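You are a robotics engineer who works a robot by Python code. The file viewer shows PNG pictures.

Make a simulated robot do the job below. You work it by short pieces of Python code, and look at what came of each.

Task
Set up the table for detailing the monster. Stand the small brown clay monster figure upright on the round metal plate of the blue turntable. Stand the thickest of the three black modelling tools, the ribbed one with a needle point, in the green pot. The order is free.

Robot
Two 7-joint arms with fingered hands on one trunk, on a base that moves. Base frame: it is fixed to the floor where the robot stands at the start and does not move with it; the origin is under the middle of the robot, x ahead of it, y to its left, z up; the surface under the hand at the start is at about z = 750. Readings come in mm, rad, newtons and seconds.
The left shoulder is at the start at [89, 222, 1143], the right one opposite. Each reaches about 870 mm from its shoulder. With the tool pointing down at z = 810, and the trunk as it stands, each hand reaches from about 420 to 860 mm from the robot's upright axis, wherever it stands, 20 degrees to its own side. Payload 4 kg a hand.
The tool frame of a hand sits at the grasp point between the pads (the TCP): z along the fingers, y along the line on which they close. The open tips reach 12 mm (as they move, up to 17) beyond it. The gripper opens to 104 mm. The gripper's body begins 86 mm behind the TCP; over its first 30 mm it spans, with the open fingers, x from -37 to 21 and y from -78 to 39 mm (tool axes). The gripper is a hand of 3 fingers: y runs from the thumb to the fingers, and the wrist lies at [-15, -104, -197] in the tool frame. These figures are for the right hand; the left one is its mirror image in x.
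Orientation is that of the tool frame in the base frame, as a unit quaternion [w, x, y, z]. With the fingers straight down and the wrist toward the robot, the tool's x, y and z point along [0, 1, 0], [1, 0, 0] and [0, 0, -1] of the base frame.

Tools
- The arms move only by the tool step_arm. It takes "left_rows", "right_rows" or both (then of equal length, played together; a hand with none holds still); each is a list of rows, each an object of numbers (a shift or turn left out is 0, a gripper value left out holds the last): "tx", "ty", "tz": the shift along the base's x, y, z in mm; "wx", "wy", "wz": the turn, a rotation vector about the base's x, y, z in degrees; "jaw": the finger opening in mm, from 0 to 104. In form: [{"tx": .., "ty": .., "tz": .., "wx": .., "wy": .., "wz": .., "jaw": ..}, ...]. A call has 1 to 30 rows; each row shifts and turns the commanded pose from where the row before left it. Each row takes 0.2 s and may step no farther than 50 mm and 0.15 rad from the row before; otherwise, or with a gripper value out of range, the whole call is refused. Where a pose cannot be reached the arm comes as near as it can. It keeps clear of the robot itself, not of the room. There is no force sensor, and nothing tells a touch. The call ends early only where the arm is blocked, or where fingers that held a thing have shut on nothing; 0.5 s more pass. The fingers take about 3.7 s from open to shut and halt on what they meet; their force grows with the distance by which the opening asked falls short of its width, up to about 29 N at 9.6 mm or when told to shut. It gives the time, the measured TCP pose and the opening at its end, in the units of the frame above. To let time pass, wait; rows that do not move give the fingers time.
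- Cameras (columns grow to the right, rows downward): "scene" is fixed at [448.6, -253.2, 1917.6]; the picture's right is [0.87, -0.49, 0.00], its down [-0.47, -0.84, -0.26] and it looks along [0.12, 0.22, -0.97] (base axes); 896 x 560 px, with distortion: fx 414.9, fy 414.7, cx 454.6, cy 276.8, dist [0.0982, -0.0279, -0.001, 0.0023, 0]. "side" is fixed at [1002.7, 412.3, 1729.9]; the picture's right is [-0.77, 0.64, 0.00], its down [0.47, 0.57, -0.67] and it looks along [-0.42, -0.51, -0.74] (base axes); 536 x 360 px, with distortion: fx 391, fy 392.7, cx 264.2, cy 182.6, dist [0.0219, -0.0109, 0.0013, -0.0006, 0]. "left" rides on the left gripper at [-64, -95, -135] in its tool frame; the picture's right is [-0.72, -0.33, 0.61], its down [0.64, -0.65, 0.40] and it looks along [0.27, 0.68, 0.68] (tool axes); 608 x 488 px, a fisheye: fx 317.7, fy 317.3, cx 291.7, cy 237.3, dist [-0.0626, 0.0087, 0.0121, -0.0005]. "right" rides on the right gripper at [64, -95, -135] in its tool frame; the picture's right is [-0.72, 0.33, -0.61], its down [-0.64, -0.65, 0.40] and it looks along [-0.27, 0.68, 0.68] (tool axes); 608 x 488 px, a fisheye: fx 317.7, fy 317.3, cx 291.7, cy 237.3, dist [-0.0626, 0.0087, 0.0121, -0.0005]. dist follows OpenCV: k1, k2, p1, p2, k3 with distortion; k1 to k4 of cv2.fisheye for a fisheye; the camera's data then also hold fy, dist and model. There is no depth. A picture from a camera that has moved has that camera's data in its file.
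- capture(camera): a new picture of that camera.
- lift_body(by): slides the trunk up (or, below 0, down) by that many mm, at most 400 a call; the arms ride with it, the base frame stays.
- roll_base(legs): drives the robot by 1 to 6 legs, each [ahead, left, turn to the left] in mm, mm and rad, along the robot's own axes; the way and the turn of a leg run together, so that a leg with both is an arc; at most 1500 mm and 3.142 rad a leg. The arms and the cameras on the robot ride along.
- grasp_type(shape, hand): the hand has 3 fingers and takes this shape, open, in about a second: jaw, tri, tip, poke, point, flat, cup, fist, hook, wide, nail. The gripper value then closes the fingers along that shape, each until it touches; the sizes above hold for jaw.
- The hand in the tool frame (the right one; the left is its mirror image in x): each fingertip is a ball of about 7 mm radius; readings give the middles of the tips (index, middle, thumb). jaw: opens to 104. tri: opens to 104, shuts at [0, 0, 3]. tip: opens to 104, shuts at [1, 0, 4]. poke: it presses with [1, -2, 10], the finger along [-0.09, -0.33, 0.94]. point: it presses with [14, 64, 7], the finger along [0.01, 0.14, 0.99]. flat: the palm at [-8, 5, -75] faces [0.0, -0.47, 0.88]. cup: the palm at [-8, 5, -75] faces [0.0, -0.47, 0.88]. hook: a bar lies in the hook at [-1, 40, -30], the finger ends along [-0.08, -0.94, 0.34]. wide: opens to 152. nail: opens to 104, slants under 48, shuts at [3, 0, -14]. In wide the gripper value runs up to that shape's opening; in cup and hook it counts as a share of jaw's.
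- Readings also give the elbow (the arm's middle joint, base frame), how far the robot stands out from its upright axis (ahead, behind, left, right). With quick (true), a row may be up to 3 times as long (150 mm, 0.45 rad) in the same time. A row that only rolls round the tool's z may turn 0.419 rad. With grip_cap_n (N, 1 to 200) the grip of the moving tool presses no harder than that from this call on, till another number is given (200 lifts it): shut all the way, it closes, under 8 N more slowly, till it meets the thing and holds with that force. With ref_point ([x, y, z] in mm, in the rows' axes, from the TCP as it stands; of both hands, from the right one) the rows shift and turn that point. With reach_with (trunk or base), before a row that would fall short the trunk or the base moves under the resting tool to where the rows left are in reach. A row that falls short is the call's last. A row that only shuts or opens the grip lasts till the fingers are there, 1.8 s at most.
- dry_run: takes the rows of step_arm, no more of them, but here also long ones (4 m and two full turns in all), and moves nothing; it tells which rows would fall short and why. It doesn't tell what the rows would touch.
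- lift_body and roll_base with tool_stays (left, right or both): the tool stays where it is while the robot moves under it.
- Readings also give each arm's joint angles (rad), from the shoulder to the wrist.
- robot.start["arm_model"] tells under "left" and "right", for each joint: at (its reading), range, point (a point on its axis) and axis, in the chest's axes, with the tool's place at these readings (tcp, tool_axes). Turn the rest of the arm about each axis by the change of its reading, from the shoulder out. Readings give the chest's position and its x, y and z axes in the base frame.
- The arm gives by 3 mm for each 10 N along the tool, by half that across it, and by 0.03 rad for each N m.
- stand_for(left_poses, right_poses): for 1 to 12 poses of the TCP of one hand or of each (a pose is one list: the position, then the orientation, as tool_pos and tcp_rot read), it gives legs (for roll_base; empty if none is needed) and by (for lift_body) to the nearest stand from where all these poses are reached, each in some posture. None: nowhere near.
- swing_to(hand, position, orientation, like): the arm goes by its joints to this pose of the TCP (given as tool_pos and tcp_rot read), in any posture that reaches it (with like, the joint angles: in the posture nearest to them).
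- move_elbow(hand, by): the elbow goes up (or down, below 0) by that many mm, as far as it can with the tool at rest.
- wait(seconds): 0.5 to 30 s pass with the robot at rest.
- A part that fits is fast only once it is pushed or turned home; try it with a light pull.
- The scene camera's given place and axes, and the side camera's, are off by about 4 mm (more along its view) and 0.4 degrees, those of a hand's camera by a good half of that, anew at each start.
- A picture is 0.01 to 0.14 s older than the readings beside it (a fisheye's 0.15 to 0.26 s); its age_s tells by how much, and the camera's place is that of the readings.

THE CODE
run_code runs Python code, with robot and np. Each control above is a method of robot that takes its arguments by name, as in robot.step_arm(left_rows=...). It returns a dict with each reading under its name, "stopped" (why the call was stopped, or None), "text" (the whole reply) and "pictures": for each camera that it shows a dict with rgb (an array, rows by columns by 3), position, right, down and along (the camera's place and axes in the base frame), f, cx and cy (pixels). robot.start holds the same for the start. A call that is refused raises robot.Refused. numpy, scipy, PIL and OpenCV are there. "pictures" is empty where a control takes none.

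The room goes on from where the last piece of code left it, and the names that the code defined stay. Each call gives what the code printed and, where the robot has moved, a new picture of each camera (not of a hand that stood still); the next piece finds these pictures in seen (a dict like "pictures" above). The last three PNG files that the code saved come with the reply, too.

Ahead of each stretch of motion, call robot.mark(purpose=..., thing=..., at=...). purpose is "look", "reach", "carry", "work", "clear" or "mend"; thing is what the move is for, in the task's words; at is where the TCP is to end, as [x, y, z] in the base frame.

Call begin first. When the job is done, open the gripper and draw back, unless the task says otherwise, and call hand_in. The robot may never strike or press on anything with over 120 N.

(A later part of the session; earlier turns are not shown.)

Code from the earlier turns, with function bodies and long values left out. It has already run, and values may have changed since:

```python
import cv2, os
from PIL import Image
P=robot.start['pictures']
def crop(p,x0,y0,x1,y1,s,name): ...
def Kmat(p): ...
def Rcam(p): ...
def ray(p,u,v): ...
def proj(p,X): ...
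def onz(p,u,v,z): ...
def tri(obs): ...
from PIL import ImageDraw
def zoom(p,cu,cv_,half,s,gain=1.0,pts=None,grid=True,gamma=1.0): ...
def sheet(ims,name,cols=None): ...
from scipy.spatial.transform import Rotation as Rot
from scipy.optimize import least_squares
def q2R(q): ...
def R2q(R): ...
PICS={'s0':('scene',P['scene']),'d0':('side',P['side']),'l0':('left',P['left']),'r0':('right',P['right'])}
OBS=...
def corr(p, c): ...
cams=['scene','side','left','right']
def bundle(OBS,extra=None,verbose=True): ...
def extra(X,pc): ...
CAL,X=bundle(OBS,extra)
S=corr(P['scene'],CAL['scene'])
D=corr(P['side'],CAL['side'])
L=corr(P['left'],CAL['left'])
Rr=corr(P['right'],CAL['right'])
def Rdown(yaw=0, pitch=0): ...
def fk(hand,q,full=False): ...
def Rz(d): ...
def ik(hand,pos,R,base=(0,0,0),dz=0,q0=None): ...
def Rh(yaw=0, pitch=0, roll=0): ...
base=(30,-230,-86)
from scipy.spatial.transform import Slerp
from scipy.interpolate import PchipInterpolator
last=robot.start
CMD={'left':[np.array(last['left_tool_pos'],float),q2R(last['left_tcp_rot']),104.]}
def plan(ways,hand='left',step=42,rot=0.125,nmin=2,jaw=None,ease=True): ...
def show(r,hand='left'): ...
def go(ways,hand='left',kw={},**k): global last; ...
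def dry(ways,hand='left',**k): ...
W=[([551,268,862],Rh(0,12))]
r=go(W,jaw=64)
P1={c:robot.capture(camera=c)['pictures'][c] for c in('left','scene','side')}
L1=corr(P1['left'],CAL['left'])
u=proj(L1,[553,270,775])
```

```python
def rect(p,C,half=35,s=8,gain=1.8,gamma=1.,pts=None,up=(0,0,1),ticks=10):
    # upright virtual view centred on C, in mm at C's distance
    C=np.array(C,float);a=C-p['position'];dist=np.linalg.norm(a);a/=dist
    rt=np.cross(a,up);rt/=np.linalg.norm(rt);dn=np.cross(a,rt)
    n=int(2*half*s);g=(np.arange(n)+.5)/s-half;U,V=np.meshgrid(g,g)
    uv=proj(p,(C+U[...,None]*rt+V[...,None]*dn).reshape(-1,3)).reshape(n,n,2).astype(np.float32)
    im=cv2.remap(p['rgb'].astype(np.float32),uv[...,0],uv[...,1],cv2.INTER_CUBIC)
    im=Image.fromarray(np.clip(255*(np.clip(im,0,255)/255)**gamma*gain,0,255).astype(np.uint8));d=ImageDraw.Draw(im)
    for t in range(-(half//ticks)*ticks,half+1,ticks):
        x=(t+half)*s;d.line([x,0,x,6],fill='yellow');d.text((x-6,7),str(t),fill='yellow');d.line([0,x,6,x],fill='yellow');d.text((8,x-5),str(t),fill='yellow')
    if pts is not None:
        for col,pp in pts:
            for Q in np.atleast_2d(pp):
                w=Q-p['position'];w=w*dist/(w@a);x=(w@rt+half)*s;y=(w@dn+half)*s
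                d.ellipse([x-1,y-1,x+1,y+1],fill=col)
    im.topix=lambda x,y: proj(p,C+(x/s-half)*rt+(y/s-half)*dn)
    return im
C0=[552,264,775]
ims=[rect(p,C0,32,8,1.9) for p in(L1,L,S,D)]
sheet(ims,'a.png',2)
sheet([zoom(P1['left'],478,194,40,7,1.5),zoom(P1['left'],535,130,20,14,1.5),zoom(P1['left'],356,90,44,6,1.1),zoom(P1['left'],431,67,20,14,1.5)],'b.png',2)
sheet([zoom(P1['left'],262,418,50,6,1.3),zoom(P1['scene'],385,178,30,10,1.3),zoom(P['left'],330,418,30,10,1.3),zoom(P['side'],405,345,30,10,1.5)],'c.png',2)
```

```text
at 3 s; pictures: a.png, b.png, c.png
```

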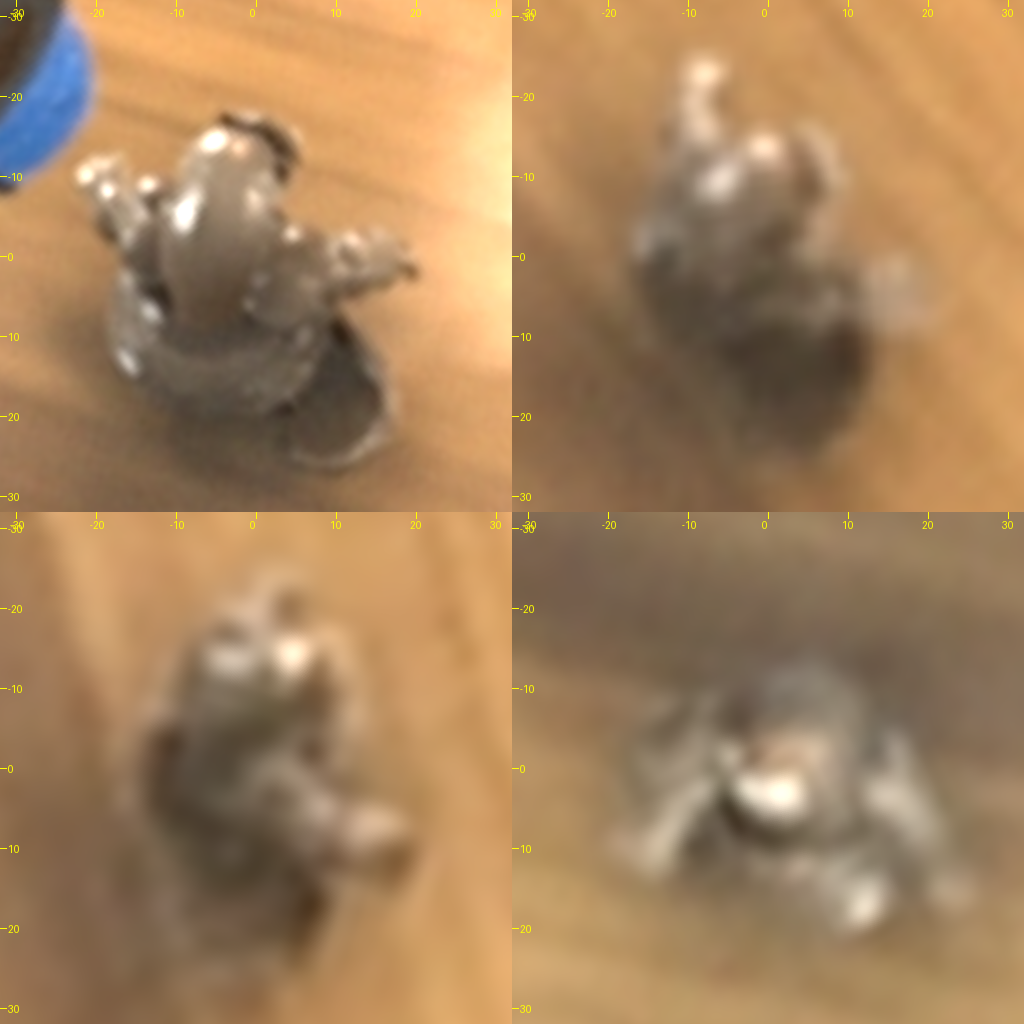

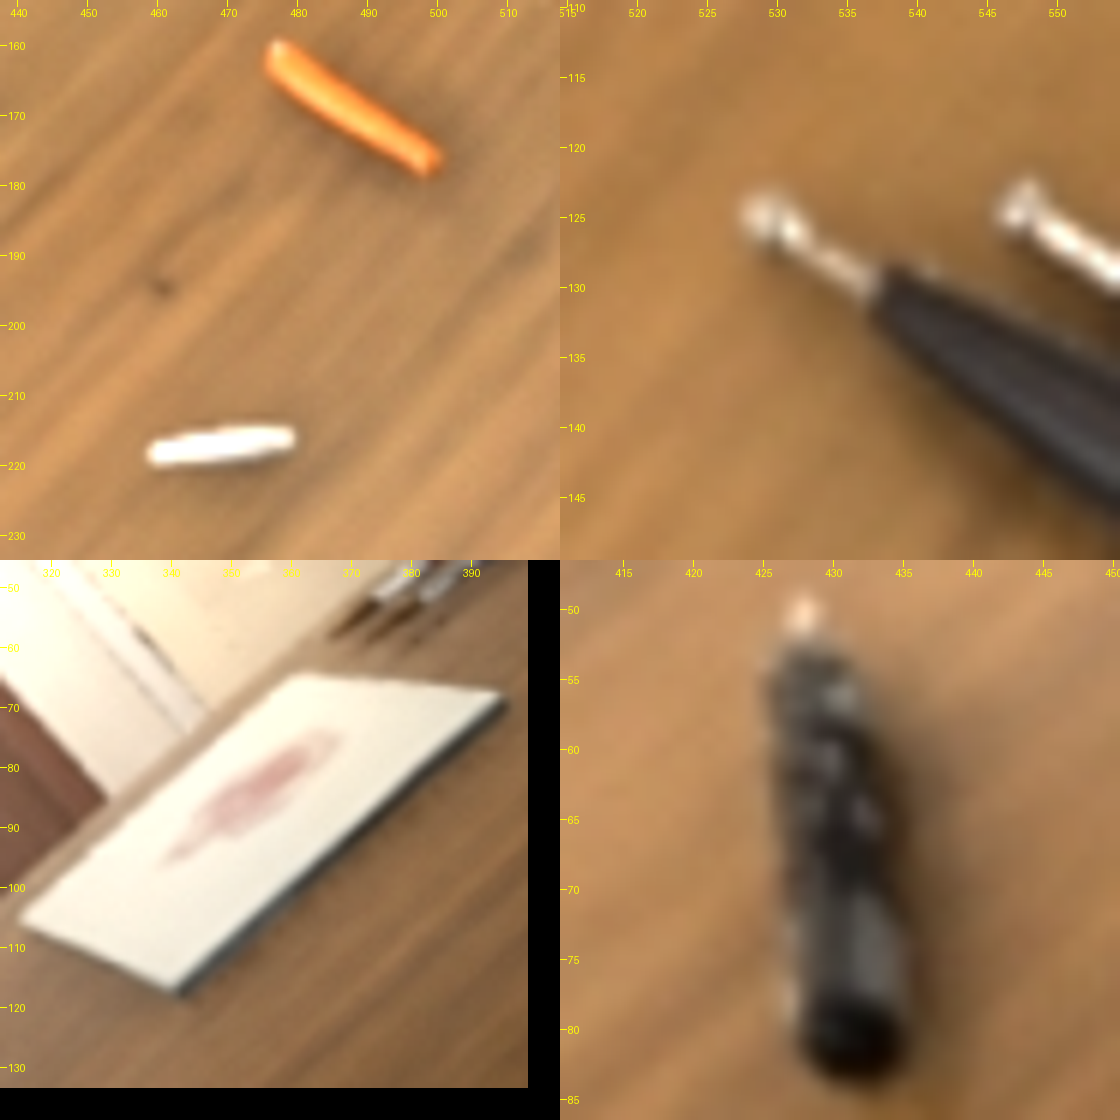

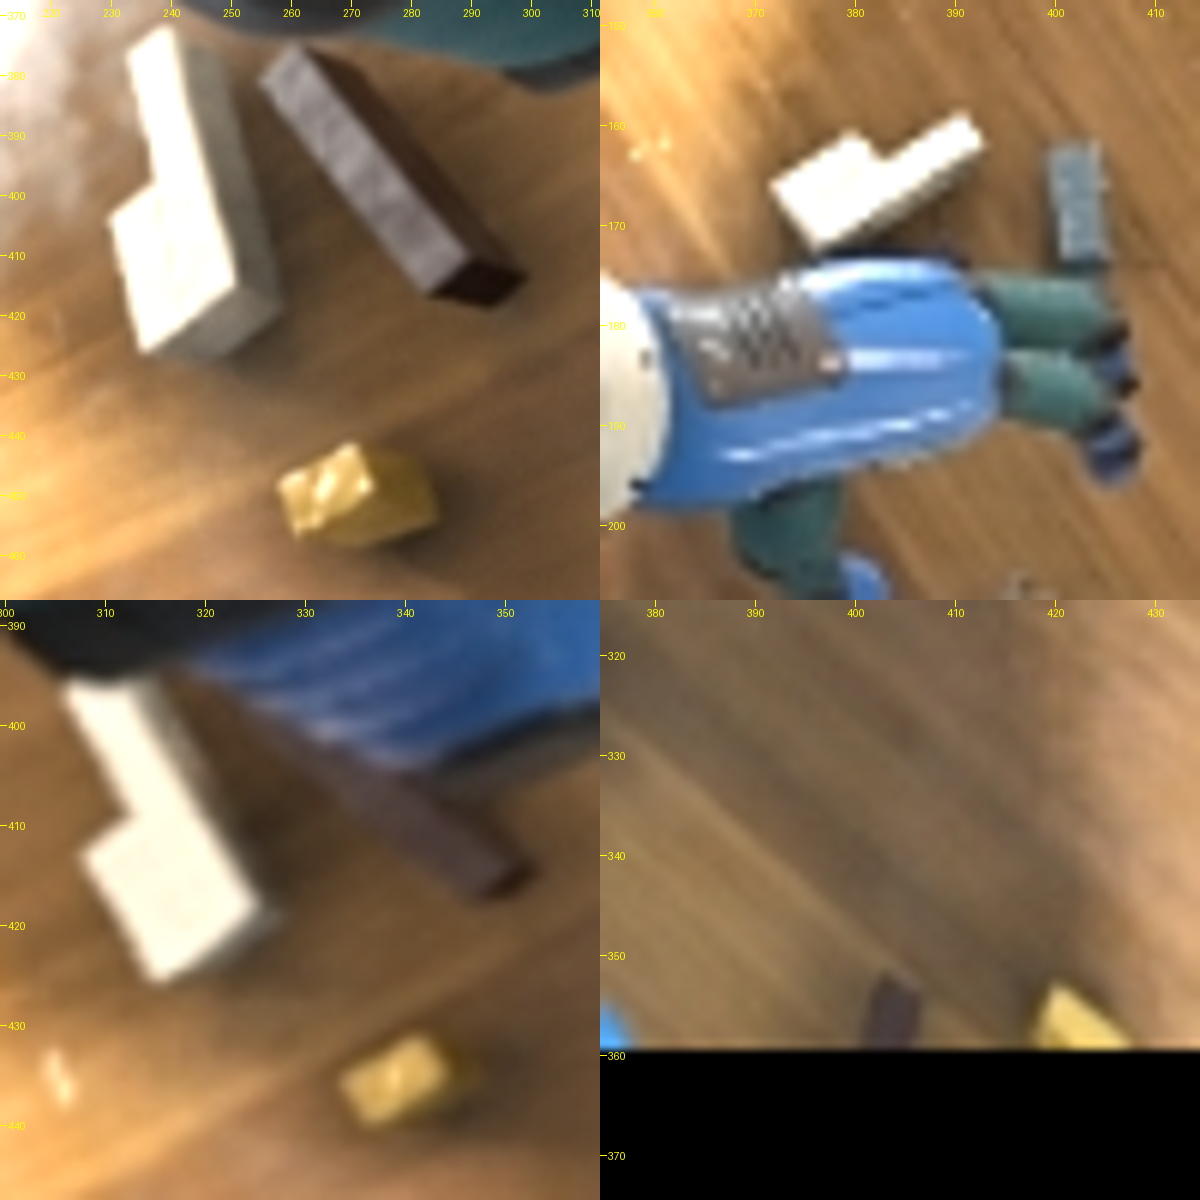

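```python
PICS['l1']=('left',P1['left'])
for n,uv in {'white':(469,217.2),'orange':(487.3,169.2),'blk1a':(529.3,125),'tileA':(395.5,67.8),'tileB':(340,117.3),'tileC':(314,105.2),'tileD':(361.3,64.2),'butt':(431.5,80.6)}.items(): OBS[n]['l1']=uv
OBS['wblkA']={'s0':(371.4,166),'l0':(315,425.8),'l1':(235,426.3)}
OBS['wblkB']={'s0':(379.8,160.4),'l0':(307.4,412.6),'l1':(229.3,403.8)}
OBS['wblkC']={'l0':(325.4,418.6),'l1':(250.8,415)}
def bundle(OBS,extra=None,verbose=True):
    names=list(OBS);hk=[k for k in PICS if PICS[k][0] in('left','right')];n0=24+6*len(hk)
    X0=np.array([tri([(PICS[k][1],*uv) for k,uv in OBS[n].items()])[0] for n in names])
    def unpack(x):
        C={c:x[6*i:6*i+6] for i,c in enumerate(cams)};H={k:x[24+6*i:30+6*i] for i,k in enumerate(hk)}
        pc={k:corr(p,C[c]+H.get(k,0)) for k,(c,p) in PICS.items()}
        return C,H,pc,dict(zip(names,x[n0:].reshape(-1,3)))
    def res(x):
        C,H,pc,X=unpack(x);r=[]
        for k in PICS:
            ns=[n for n in names if k in OBS[n]]
            if ns: r+=list(((np.atleast_2d(proj(pc[k],[X[n] for n in ns]))-np.array([OBS[n][k] for n in ns]))/.4).ravel())
        for c in cams: r+=list(C[c]/(np.array([3,3,5,.3,.3,.3])*(1 if c in('scene','side') else .6)))
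        for k in hk: r+=list(H[k]/np.array([.7,.7,.7,.1,.1,.1]))
        if extra: r+=list(extra(X,pc))
        return np.array(r)
    s=least_squares(res,np.r_[np.zeros(n0),X0.ravel()],loss='soft_l1',f_scale=2,x_scale='jac')
    C,H,pc,X=unpack(s.x);sd=np.sqrt(np.diag(np.linalg.inv(s.jac.T@s.jac)))[n0:].reshape(-1,3)
    if verbose:
        for c in cams: print(c,np.round(C[c],2).tolist())
        for c in hk: print(c,np.round(H[c],2).tolist())
        for n,e in zip(names,sd): print(n,X[n],'sd',e,[round(float(np.linalg.norm(proj(pc[k],X[n])-uv)),1) for k,uv in OBS[n].items()])
    return C,X,pc
CAL,X,PC=bundle(OBS,extra)
def mt(l1=None,l0=None,s=None,d=None):
    o=[]
    for im,k,q,off in zip(ims,('l1','l0','s0','d0'),(l1,l0,s,d),((0,0),(512,0),(0,512),(512,512))):
        if q: o.append((PC[k],*im.topix(q[0]-off[0],q[1]-off[1])))
    return tri(o)
print('right hand',mt((400,262),(905,295),(392,850),(640,860)))
print('left hand',mt((95,175),(705,72),(280,592),(862,908)))
print('head top',mt((225,215),(745,195),(255,675),(790,785)))
print('mouth',mt((270,135),(808,175),(320,675),(762,828)))
print('right shoulder',mt((290,275),(790,295),(270,785),(715,780)))
print('right foot',mt((335,410),(795,390),(235,905),(680,745)))
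```

```text
scene [1.25, -0.02, 2.18, 0.17, 0.22, -0.31]
side [-1.25, -1.32, 0.36, 0.14, -0.03, -0.21]
left [-0.3, 1.08, -1.54, -0.15, 0.28, -0.07]
right [-0.44, 0.22, 2.13, -0.25, -0.03, -0.02]
l0 [-0.0, 0.4, -0.61, -0.04, 0.06, -0.01]
r0 [-0.07, 0.03, 0.11, -0.07, -0.01, -0.01]
l1 [-0.04, -0.23, 0.51, -0.0, 0.01, -0.01]
white [600.7 145.7 759.2] sd [1.9 1.7 2.3] [0.2, 0.0, 0.2, 0.1, 0.0]
orange [627.   95.2 759.6] sd [1.9 1.7 2.3] [0.1, 0.2, 0.1, 0.2, 0.1]
blk1a [626.4  21.4 761.6] sd [1.9 1.6 2.3] [0.7, 0.3, 0.4, 0.3, 0.2]
blk1b [482.2  37.2 761.8] sd [1.9 1.7 2.5] [0.3, 0.2, 0.2]
redfar [ 751.4 -249.2  761.7] sd [2.2 2.  2.5] [0.7, 0.3, 0.2, 0.6]
rednear [ 608.7 -239.2  761.7] sd [2.  1.9 2.5] [0.3, 0.3, 0.2, 0.3]
bluefar [ 753.7 -279.8  761.6] sd [2.2 2.  2.5] [0.1, 0.3, 0.3, 0.1]
bluenear [ 612.7 -283.4  761.6] sd [2.1 2.  2.5] [0.2, 0.1, 0.1]
tileA [957.6  -3.3 760.4] sd [2.4 2.  2.6] [0.4, 0.3, 0.3, 0.4, 0.5]
tileB [947.3 145.9 760.4] sd [2.5 2.  2.6] [0.3, 0.2, 0.2, 0.3]
tileC [1096.2  155.9  760.5] sd [3.  2.3 2.6] [0.2, 0.4, 0.2, 0.3]
tileD [1105.9    6.5  760.5] sd [3.  2.2 2.6] [0.2, 0.3, 0.2, 0.3]
butt [826.6   9.4 762. ] sd [2.2 1.8 2.4] [0.0, 0.3, 0.4, 0.3, 0.2]
neck [912.8 -60.1 762.1] sd [2.4 1.9 2.5] [0.1, 0.3, 0.3, 0.2]
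plate [1001.9 -304.2  811.4] sd [2.7 2.3 2.7] [0.5, 0.3, 0.2, 0.7]
potrim [ 530.9 -484.8  841.5] sd [2.2 2.6 3.2] [0.3, 0.4, 0.3]
wblkA [550.8 440.6 770.5] sd [2.2 2.7 2.9] [0.1, 0.1, 0.1]
wblkB [581.4 445.8 769.8] sd [2.2 2.6 2.9] [0.0, 0.3, 0.2]
wblkC [554.4 413.9 771.5] sd [2.2 2.7 3. ] [0.1, 0.0]
right hand (array([564.3, 251. , 767.5]), [2.0, 1.3, 1.5, 0.5])
left hand (array([559.3, 286.8, 771.4]), [3.3, 2.9, 1.7, 7.7])
head top (array([552.7, 269.7, 781.1]), [1.5, 1.3, 3.1, 2.6])
mouth (array([561. , 267.5, 785.1]), [2.0, 2.5, 2.4, 2.3])
right shoulder (array([551.8, 259. , 773.7]), [0.6, 1.9, 2.0, 2.1])
right foot (array([544.9, 250.1, 761.6]), [1.6, 0.9, 0.9, 0.2])
at 3 s; pictures: none, as the robot has not moved
```

```python
def avg(cam,n=6):
    ps=[robot.capture(camera=cam)['pictures'][cam] for _ in range(n)]
    p=dict(ps[-1]);p['rgb']=np.mean([q['rgb'].astype(np.float32) for q in ps],0);return p
A1=avg('left',6)
print(np.abs(A1['rgb']-P1['left']['rgb']).mean())
def sharp(p,sig=1.0,amt=1.2):
    q=dict(p);a=p['rgb'].astype(np.float32);q['rgb']=np.clip(a+amt*(a-cv2.GaussianBlur(a,(0,0),sig)),0,255);return q
def withrgb(p,a): q=dict(p);q['rgb']=a['rgb'];return q
C0=[551,268,772]
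ims=[rect(sharp(p),C0,36,5,2.2) for p in(withrgb(PC['l1'],A1),PC['l0'],PC['s0'],PC['d0'])]
sheet(ims,'a.png',2)
```

```text
5.215675
at 3 s; pictures: a.png
```

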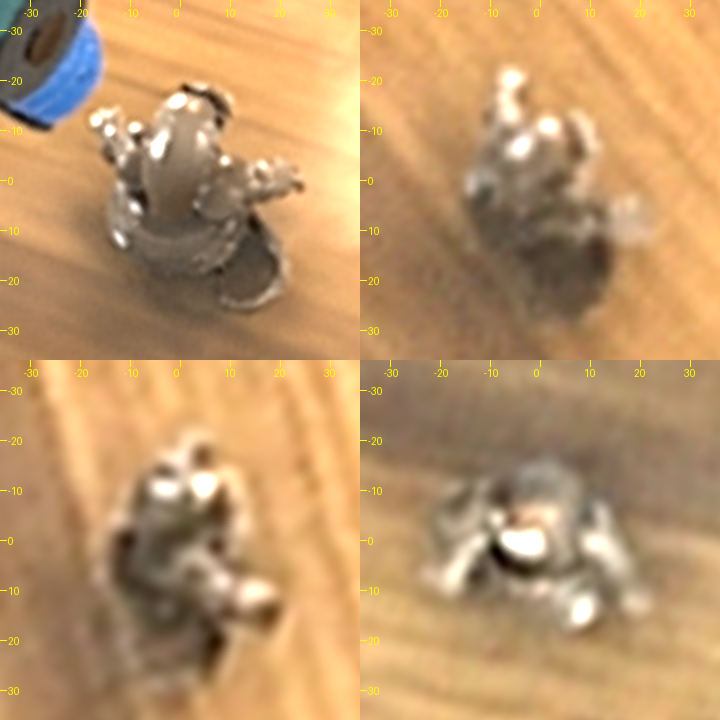

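```python
def mt(l1=None,l0=None,s=None,d=None):
    o=[]
    for im,k,q,off in zip(ims,('l1','l0','s0','d0'),(l1,l0,s,d),((0,0),(360,0),(0,360),(360,360))):
        if q: o.append((PC[k],*im.topix(q[0]-off[0],q[1]-off[1])))
    return tri(o)
print('left hand',mt((102,122),(512,80),(200,452),(636,603)))
print('right hand',mt((288,178),(635,218),(265,598),(445,580)))
print('left foot',mt(None,None,None,(582,610)) if False else onz(PC['d0'],*ims[3].topix(582-360,610-360),761))
print('snout',mt((208,95),(580,130),(230,495),(510,565)))
def sph(p,c,r,n=50):
    c=np.array(c,float);a=c-p['position'];a/=np.linalg.norm(a);u=np.cross(a,[0,0,1]);u/=np.linalg.norm(u);v=np.cross(a,u)
    t=np.linspace(0,2*np.pi,n)[:,None];return c+r*(np.cos(t)*u+np.sin(t)*v)
M=[('red',[549.5,268,767],12),('lime',[550.5,268.5,776],7.5),('cyan',[556,268.5,783],6),('blue',[551.8,259,773.7],4.5)]
ims2=[rect(sharp(p),C0,30,8,2.2,pts=[(c,sph(p,x,r_)) for c,x,r_ in M]) for p in(withrgb(PC['l1'],A1),PC['l0'],PC['s0'],PC['d0'])]
sheet(ims2,'a.png',2)
```

```text
left hand (array([558.3, 289.5, 769.3]), [0.5, 0.6, 1.7, 1.1])
right hand (array([564. , 251.7, 769.1]), [2.1, 0.9, 2.2, 0.4])
left foot [558.2 279.1 761. ]
snout (array([562.2, 267.8, 786. ]), [0.6, 1.7, 1.7, 2.9])
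at 3 s; pictures: a.png
```

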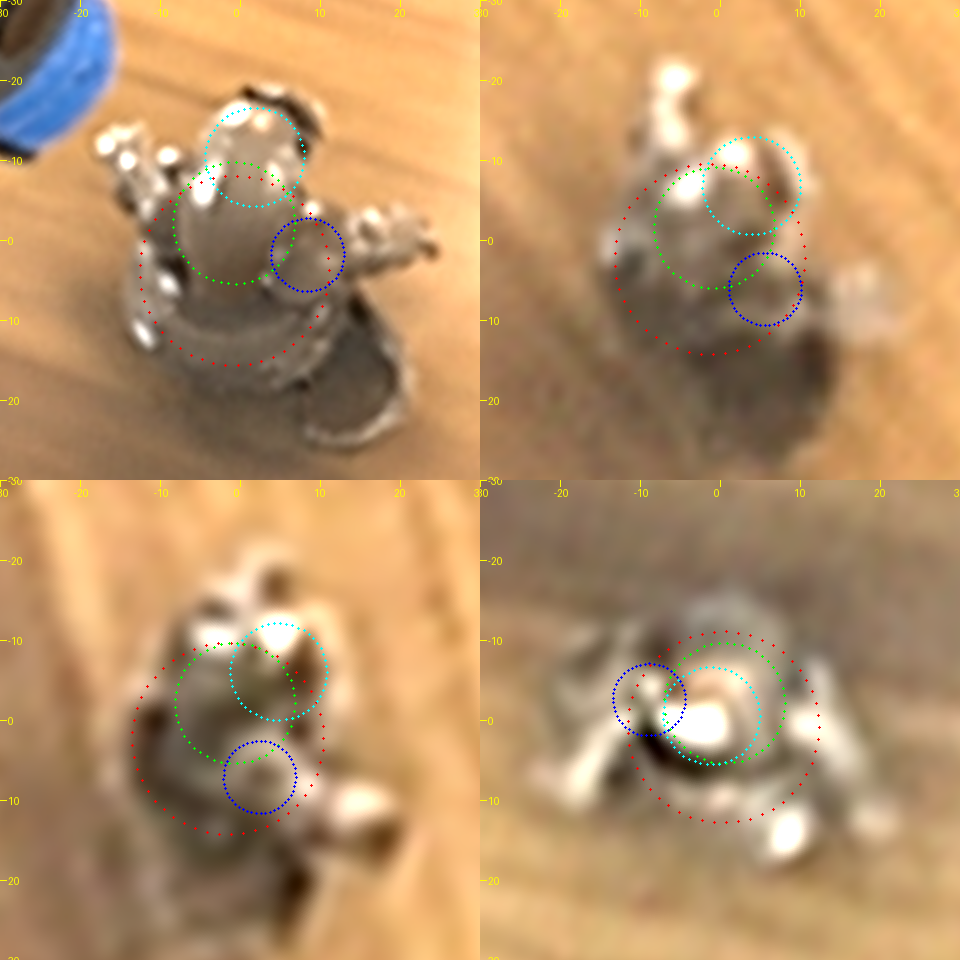

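```python
robot.mark(purpose='reach',thing='small brown clay monster figure',at=[553,267.5,784])
r=go([([553,267.5,784],Rh(-3,10))],jaw=44,step=18)
r2=r
A2=avg('left',3);S2=avg('scene',1);D2=avg('side',1)
L2=corr(A2,CAL['left'])
def tips(r,hand='left'): return np.array(r[hand+'_fingertips'])@q2R(r[hand+'_tcp_rot']).T+np.array(r[hand+'_tool_pos'])
print(tips(r))
im=rect(sharp(L2),[553,268,778],45,10,2.0,pts=[(c,sph(L2,x,r_)) for c,x,r_ in M]+[('yellow',sph(L2,t,7)) for t in tips(r)])
im.save('a.png')
```

```text
stopped None t 4.4 pos [551.9, 268.3, 785.1] cmd [553.  267.5 784. ] rot err [-0.15, -0.14, -0.02] gap 43.0
 tips [[-6.0, 27.5, 3.7], [11.4, 28.5, 4.2], [-0.1, -29.9, 2.4]] q [0.262, 1.058, -0.548, 2.049, 0.417, -0.983, 0.888] elbow [164.0, 491.7, 977.8] base [1.4, -0.4, 0.001] chest [2.9, 0.7, 1129.5]
[[579.3 260.9 786.3]
 [581.3 278.2 786. ]
 [522.9 269.7 777.5]]
at 4 s; pictures: scene, left, side, a.png
```

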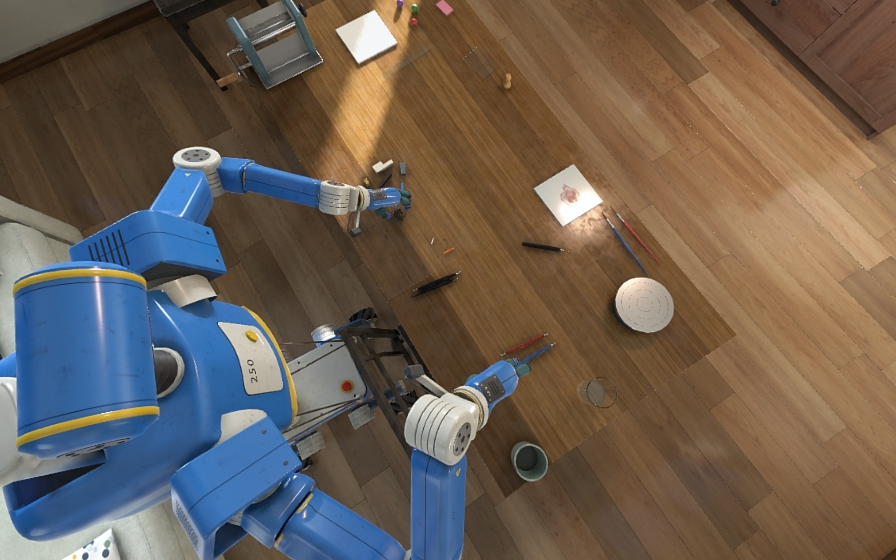

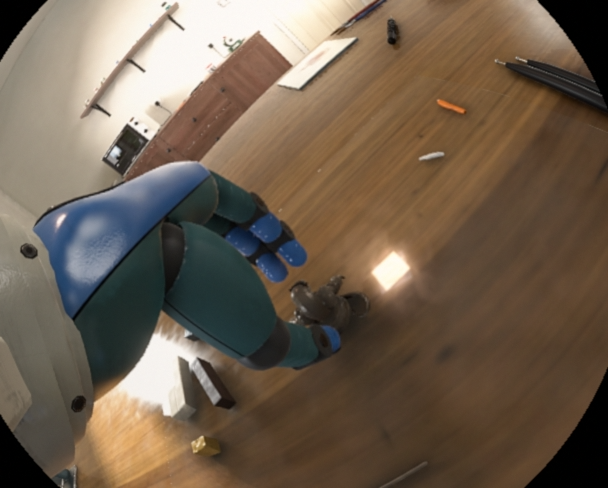

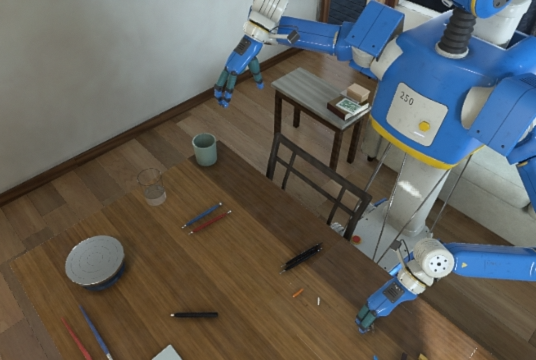

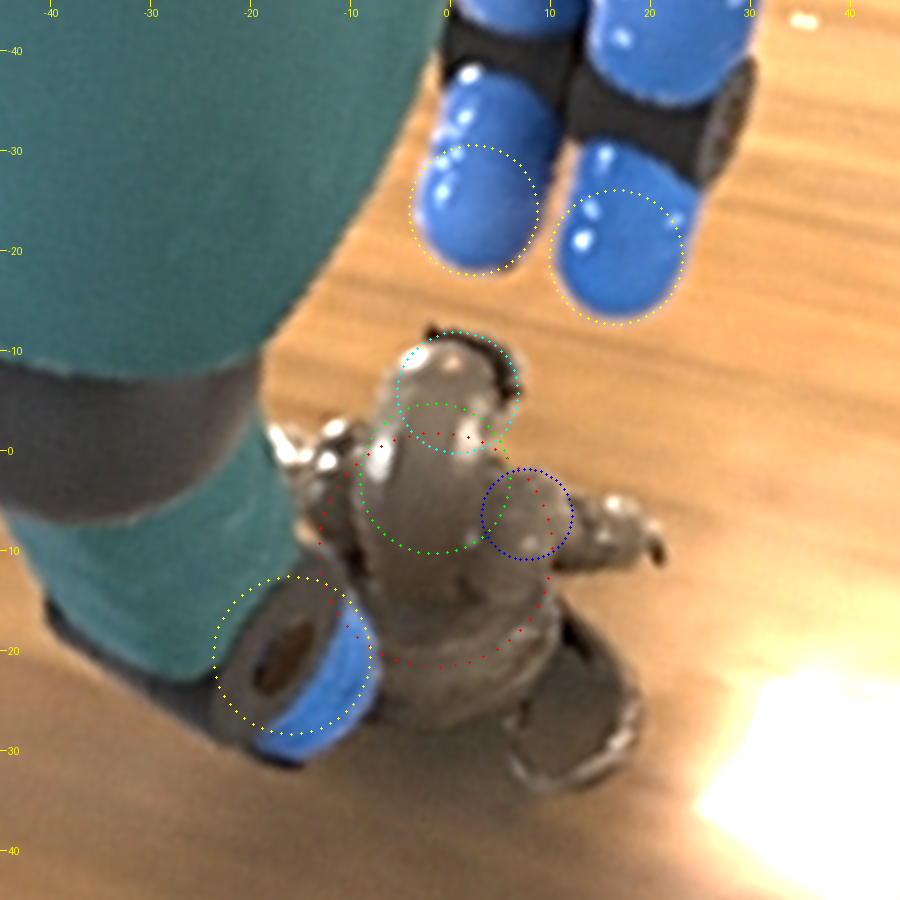

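```python
robot.mark(purpose='reach',thing='small brown clay monster figure',at=[553,267,781])
rows=[dict(tx=0,ty=-0.5,tz=-3,jaw=0),dict(jaw=0)]
r=last=robot.step_arm(left_rows=rows,grip_cap_n=5)
CMD['left'][0]=CMD['left'][0]+[0,-.5,-3];CMD['left'][2]=0
show(r);print(r['text'][:300])
def look(r,C,half=45,s=10,model=None,name='a.png',n=2):
    A=corr(avg('left',n),CAL['left'])
    pts=[('yellow',sph(A,t,7)) for t in tips(r)]
    if model: pts+=[(c,sph(A,x,r_)) for c,x,r_ in model]
    rect(sharp(A),C,half,s,2.0,pts=pts).save(name);return A
L3=look(r,[553,268,778],model=M);print(tips(r))
```

```text
stopped None t 5.3 pos [552.6, 267.0, 782.7] cmd [553. 267. 781.] rot err [-0.22, -0.06, -0.11] gap 24.6
 tips [[-6.0, 20.0, 4.2], [11.4, 17.2, 4.2], [-0.4, -19.8, 2.3]] q [0.26, 1.051, -0.552, 2.046, 0.408, -0.981, 0.888] elbow [163.4, 491.7, 976.0] base [1.4, -0.4, 0.001] chest [2.9, 0.7, 1129.5]
clock: 5.3
left_tool_pos: [552.6, 267.0, 782.7]
left_tcp_rot: [0.065, 0.723, 0.685, 0.059]
left_finger_gap: 24.6
left_shape: jaw
left_fingertips: [[-6.0, 20.0, 4.2], [11.4, 17.2, 4.2], [-0.4, -19.8, 2.3]]
left_joint angles: [0.26, 1.051, -0.552, 2.046, 0.408, -0.981, 0.888]
left_elbow: [163.4, 491.7
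[[572.7 259.9 782.1]
 [570.9 277.4 781.5]
 [533.5 267.6 777. ]]
at 6 s; pictures: scene, left, side, a.png
```

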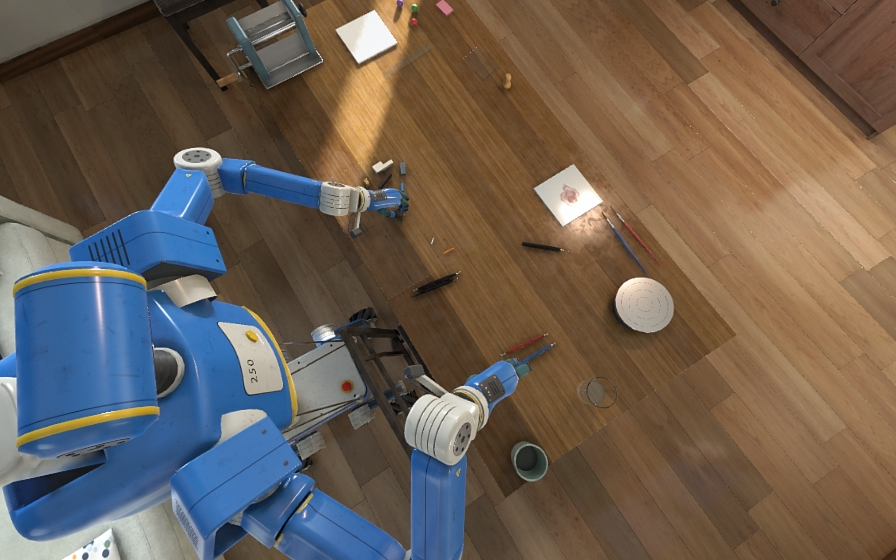

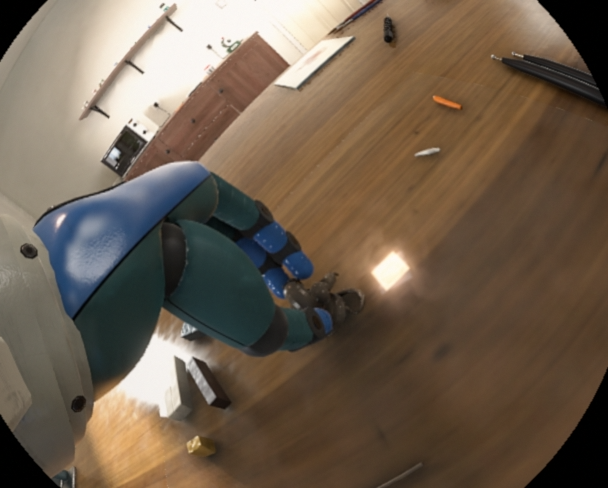

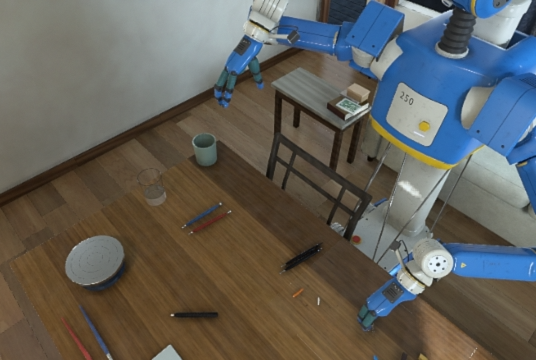

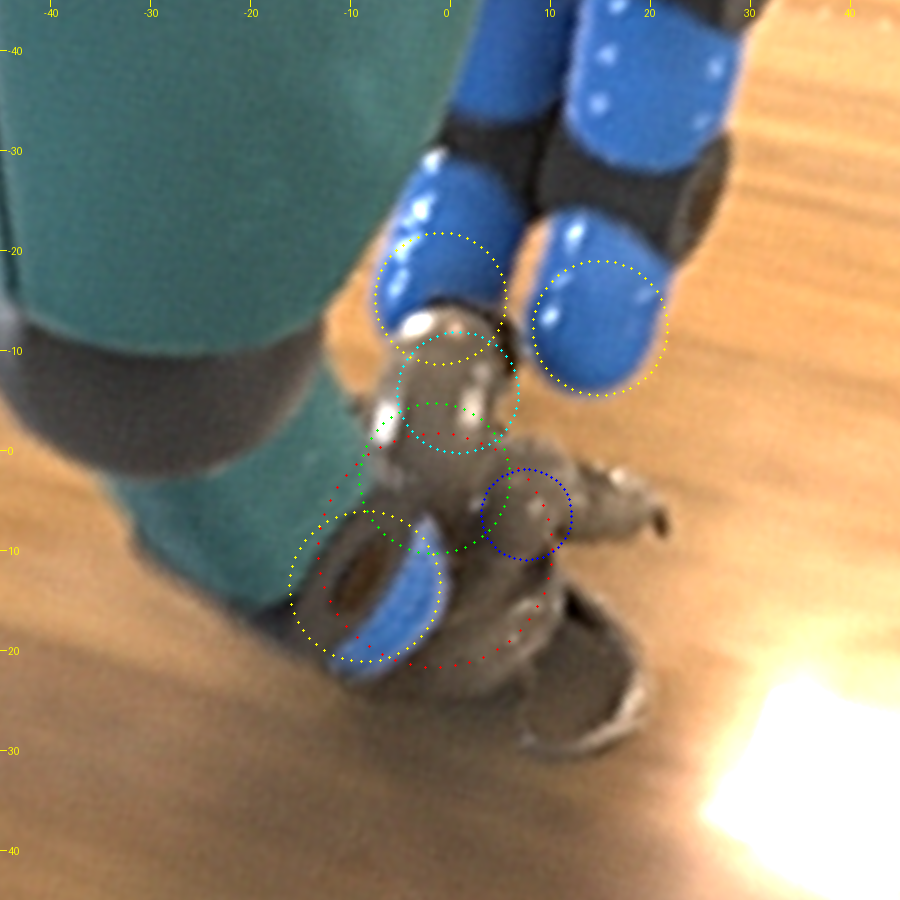

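```python
r3=r
Rg=q2R(r3['left_tcp_rot']);pg=np.array(r3['left_tool_pos'])
robot.mark(purpose='carry',thing='small brown clay monster figure',at=[553,267,960])
rows=[dict(tz=t) for t in(5,8,12,20,30,36,34,24,10)]
r=last=robot.step_arm(left_rows=rows);CMD['left'][0]=CMD['left'][0]+[0,0,179];show(r)
def held(r,x): return q2R(r['left_tcp_rot'])@Rg.T@(np.array(x,float)-pg)+np.array(r['left_tool_pos'])
L4=look(r,held(r,[553,268,778]),model=[(c,held(r,x),q) for c,x,q in M]);r4=r
S=PC['s0'];D=PC['d0']
print('sofa',[onz(D,*uv,z) for uv in((438,199),(470,217)) for z in(0,60,100)],[onz(S,85,247,z) for z in(450,600)])
sheet([zoom(D2,460,180,76,5,1.3),zoom(S2,76,260,76,5,1.2)],'b.png')
```

```text
stopped None t 8.0 pos [551.9, 266.5, 962.7] cmd [553. 267. 960.] rot err [-0.14, 0.03, -0.02] gap 3.9
 tips [[-6.8, 4.9, 4.2], [10.6, 7.1, 3.9], [1.4, -17.5, 4.1]] q [0.503, 1.253, -0.351, 2.215, 0.841, -1.271, 0.862] elbow [197.3, 512.8, 1060.8] base [1.4, -0.4, 0.001] chest [3.0, 0.7, 1129.7]
sofa [array([-678.6,  -65.5,    0. ]), array([-620.3,  -48.9,   60. ]), array([-581.5,  -37.9,  100. ]), array([-704.2,  119.9,    0. ]), array([-645.,  130.,   60.]), array([-605.5,  136.7,  100. ])] [array([-443.7,  810.9,  450. ]), array([-352.3,  701.9,  600. ])]
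at 8 s; pictures: scene, left, side, a.png, b.png
```

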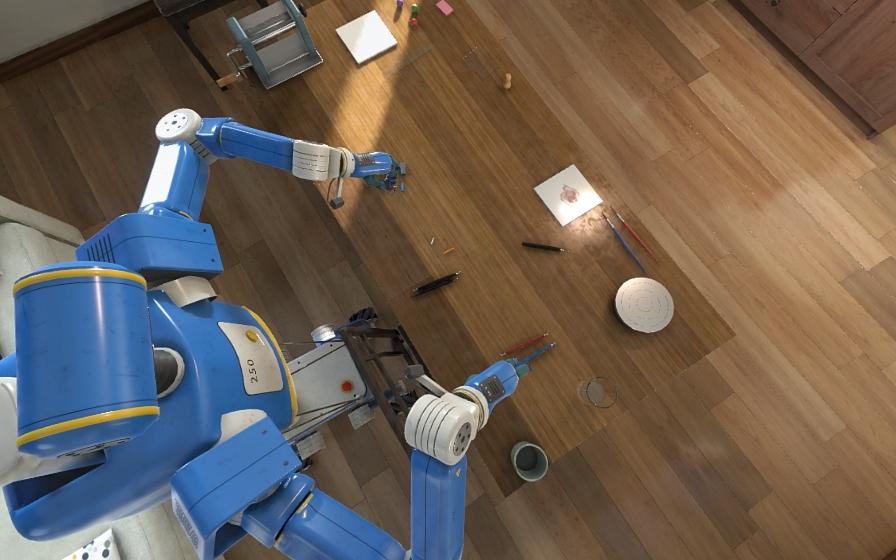

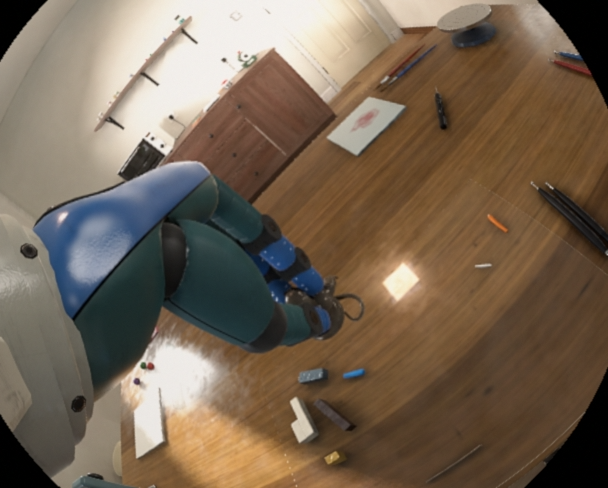

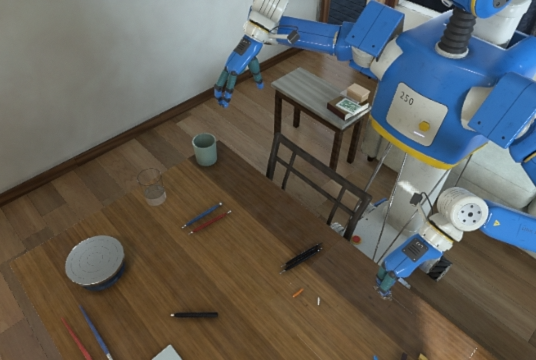

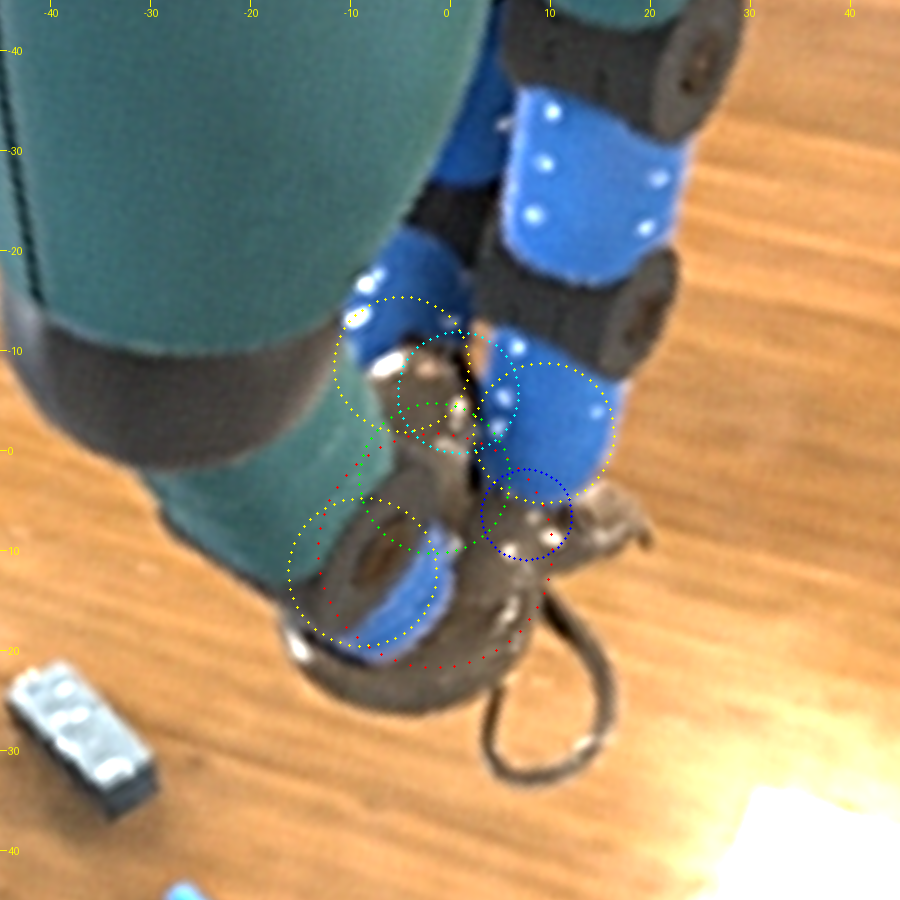

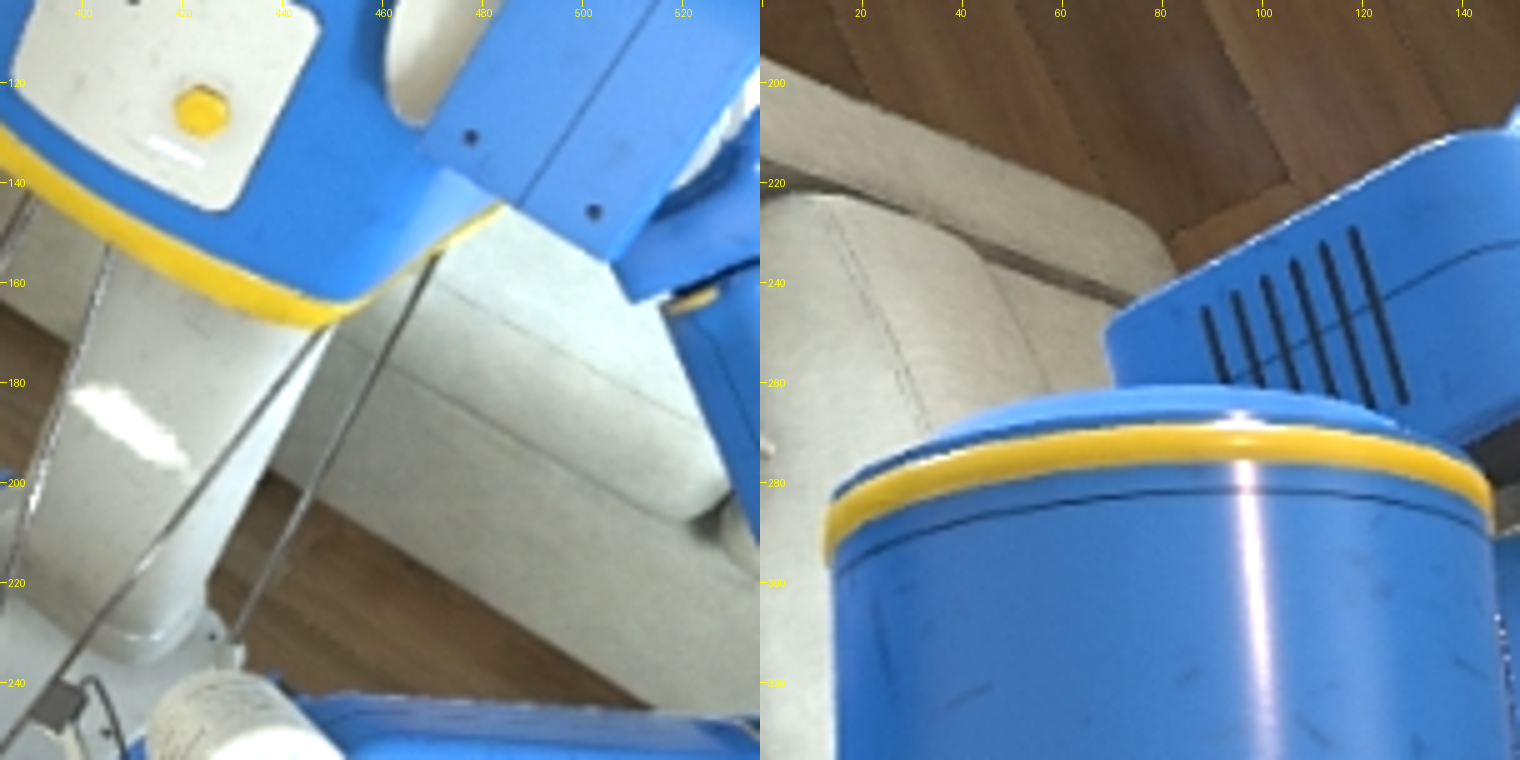

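```python
robot.mark(purpose='carry',thing='small brown clay monster figure',at=[1002,-304,838])
r=last=robot.roll_base(legs=[[-140,0,0],[0,0,-1.501]])
show(r);print(r['text'])
```

```text
stopped None t 12.8 pos [162.2, -531.9, 962.6] cmd [553. 267. 960.] rot err [-0.04, -0.11, -86.19] gap 3.4
 tips [[-6.8, 4.9, 4.2], [10.6, 7.1, 3.9], [0.8, -16.5, 3.2]] q [0.503, 1.255, -0.351, 2.217, 0.843, -1.272, 0.864] elbow [386.6, -161.3, 1062.2] base [-137.8, -2.6, -1.507] chest [-139.4, -1.4, 1131.5]
clock: 12.8
left_tool_pos: [162.2, -531.9, 962.6]
left_tcp_rot: [0.088, 0.996, 0.007, 0.001]
left_finger_gap: 3.4
left_shape: jaw
left_fingertips: [[-6.8, 4.9, 4.2], [10.6, 7.1, 3.9], [0.8, -16.5, 3.2]]
left_joint angles: [0.503, 1.255, -0.351, 2.217, 0.843, -1.272, 0.864]
left_elbow: [386.6, -161.3, 1062.2]
right_tool_pos: [-380.0, -534.4, 1134.9]
right_tcp_rot: [-0.001, 0.999, 0.033, 0.001]
right_finger_gap: 103.8
right_shape: jaw
right_fingertips: [[6.4, 57.6, 3.4], [-10.9, 59.3, 3.7], [-0.4, -59.2, 2.1]]
right_joint angles: [0.983, 1.292, -0.25, 2.053, 1.321, -1.773, 0.808]
right_elbow: [-618.3, -287.5, 1143.9]
trunk travel left (down, up): [-547.0, 393.0]
robot x, y, heading: [-137.8, -2.6, -1.507]
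stands out: [594.0, 338.0, 590.0, 576.0]
chest position: [-139.4, -1.4, 1131.5]
chest axes: [[0.067, -0.9977, -0.0022], [0.9978, 0.067, 0.0007], [-0.0005, -0.0022, 1.0]]
at 13 s; pictures: scene, right, left, side
```

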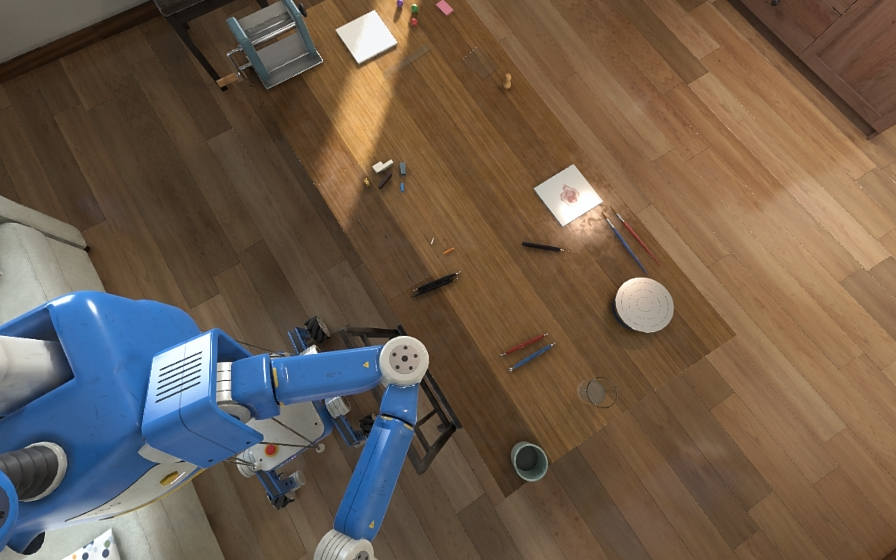

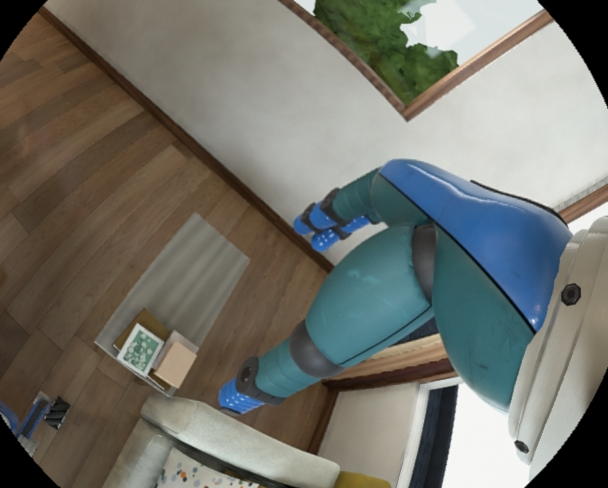

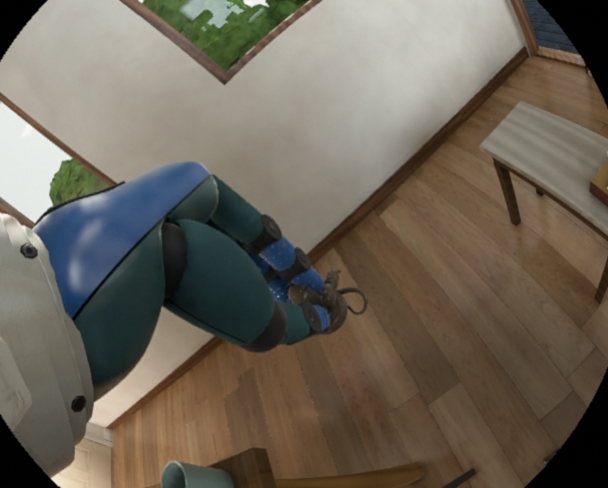

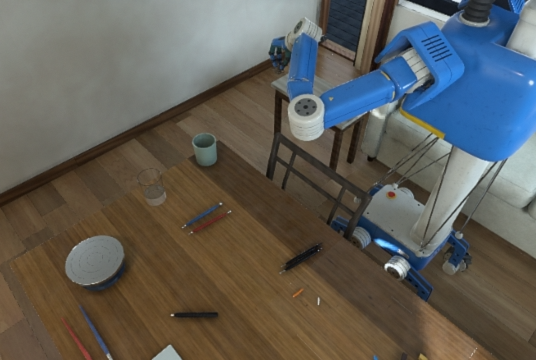

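```python
r5=r;P5=dict(seen)
L5=corr(seen['left'],CAL['left']);R5=corr(seen['right'],CAL['right']);S5=corr(seen['scene'],CAL['scene']);D5=corr(seen['side'],CAL['side'])
def inhand(A,r):
    # the same picture, with the camera put where it was at the grasp
    R=Rg@q2R(r['left_tcp_rot']).T;q=dict(A);q['position']=R@(A['position']-np.array(r['left_tool_pos']))+pg
    for k in('right','down','along'): q[k]=R@A[k]
    return q
def hv(A,r): 
    q=inhand(A,r);return rect(sharp(q),[551,266,772],34,7,2.0,pts=[(c,sph(q,x,r_,24)) for c,x,r_ in M])
sheet([rect(sharp(L2),[551,266,772],34,7,2.0),hv(L3,r3),hv(L4,r4),hv(L5,r5)],'a.png',2)
print('side table legs',onz(L5,598,302,0),onz(L5,516,225,0),'corner',tri([(R5,95,343),(D,341,128)]))
print('chair foot',onz(L5,474,470,0),'table foot',onz(L5,424,470,0),'wheel',onz(L5,545,460,75),onz(S5,329,334,75),onz(S5,318,317,75))
```

```text
side table legs [-314.7 -564.1    0. ] [ -290.3 -1026.      0. ] corner (array([-297.8, -537.6,  416.9]), [6.4, 6.4])
chair foot [ 314.4 -369.4    0. ] table foot [ 466.3 -454.5    0. ] wheel [ 106. -279.   75.] [ 88.4 212.9  75. ] [ 77.4 305.1  75. ]
at 13 s; pictures: a.png
```

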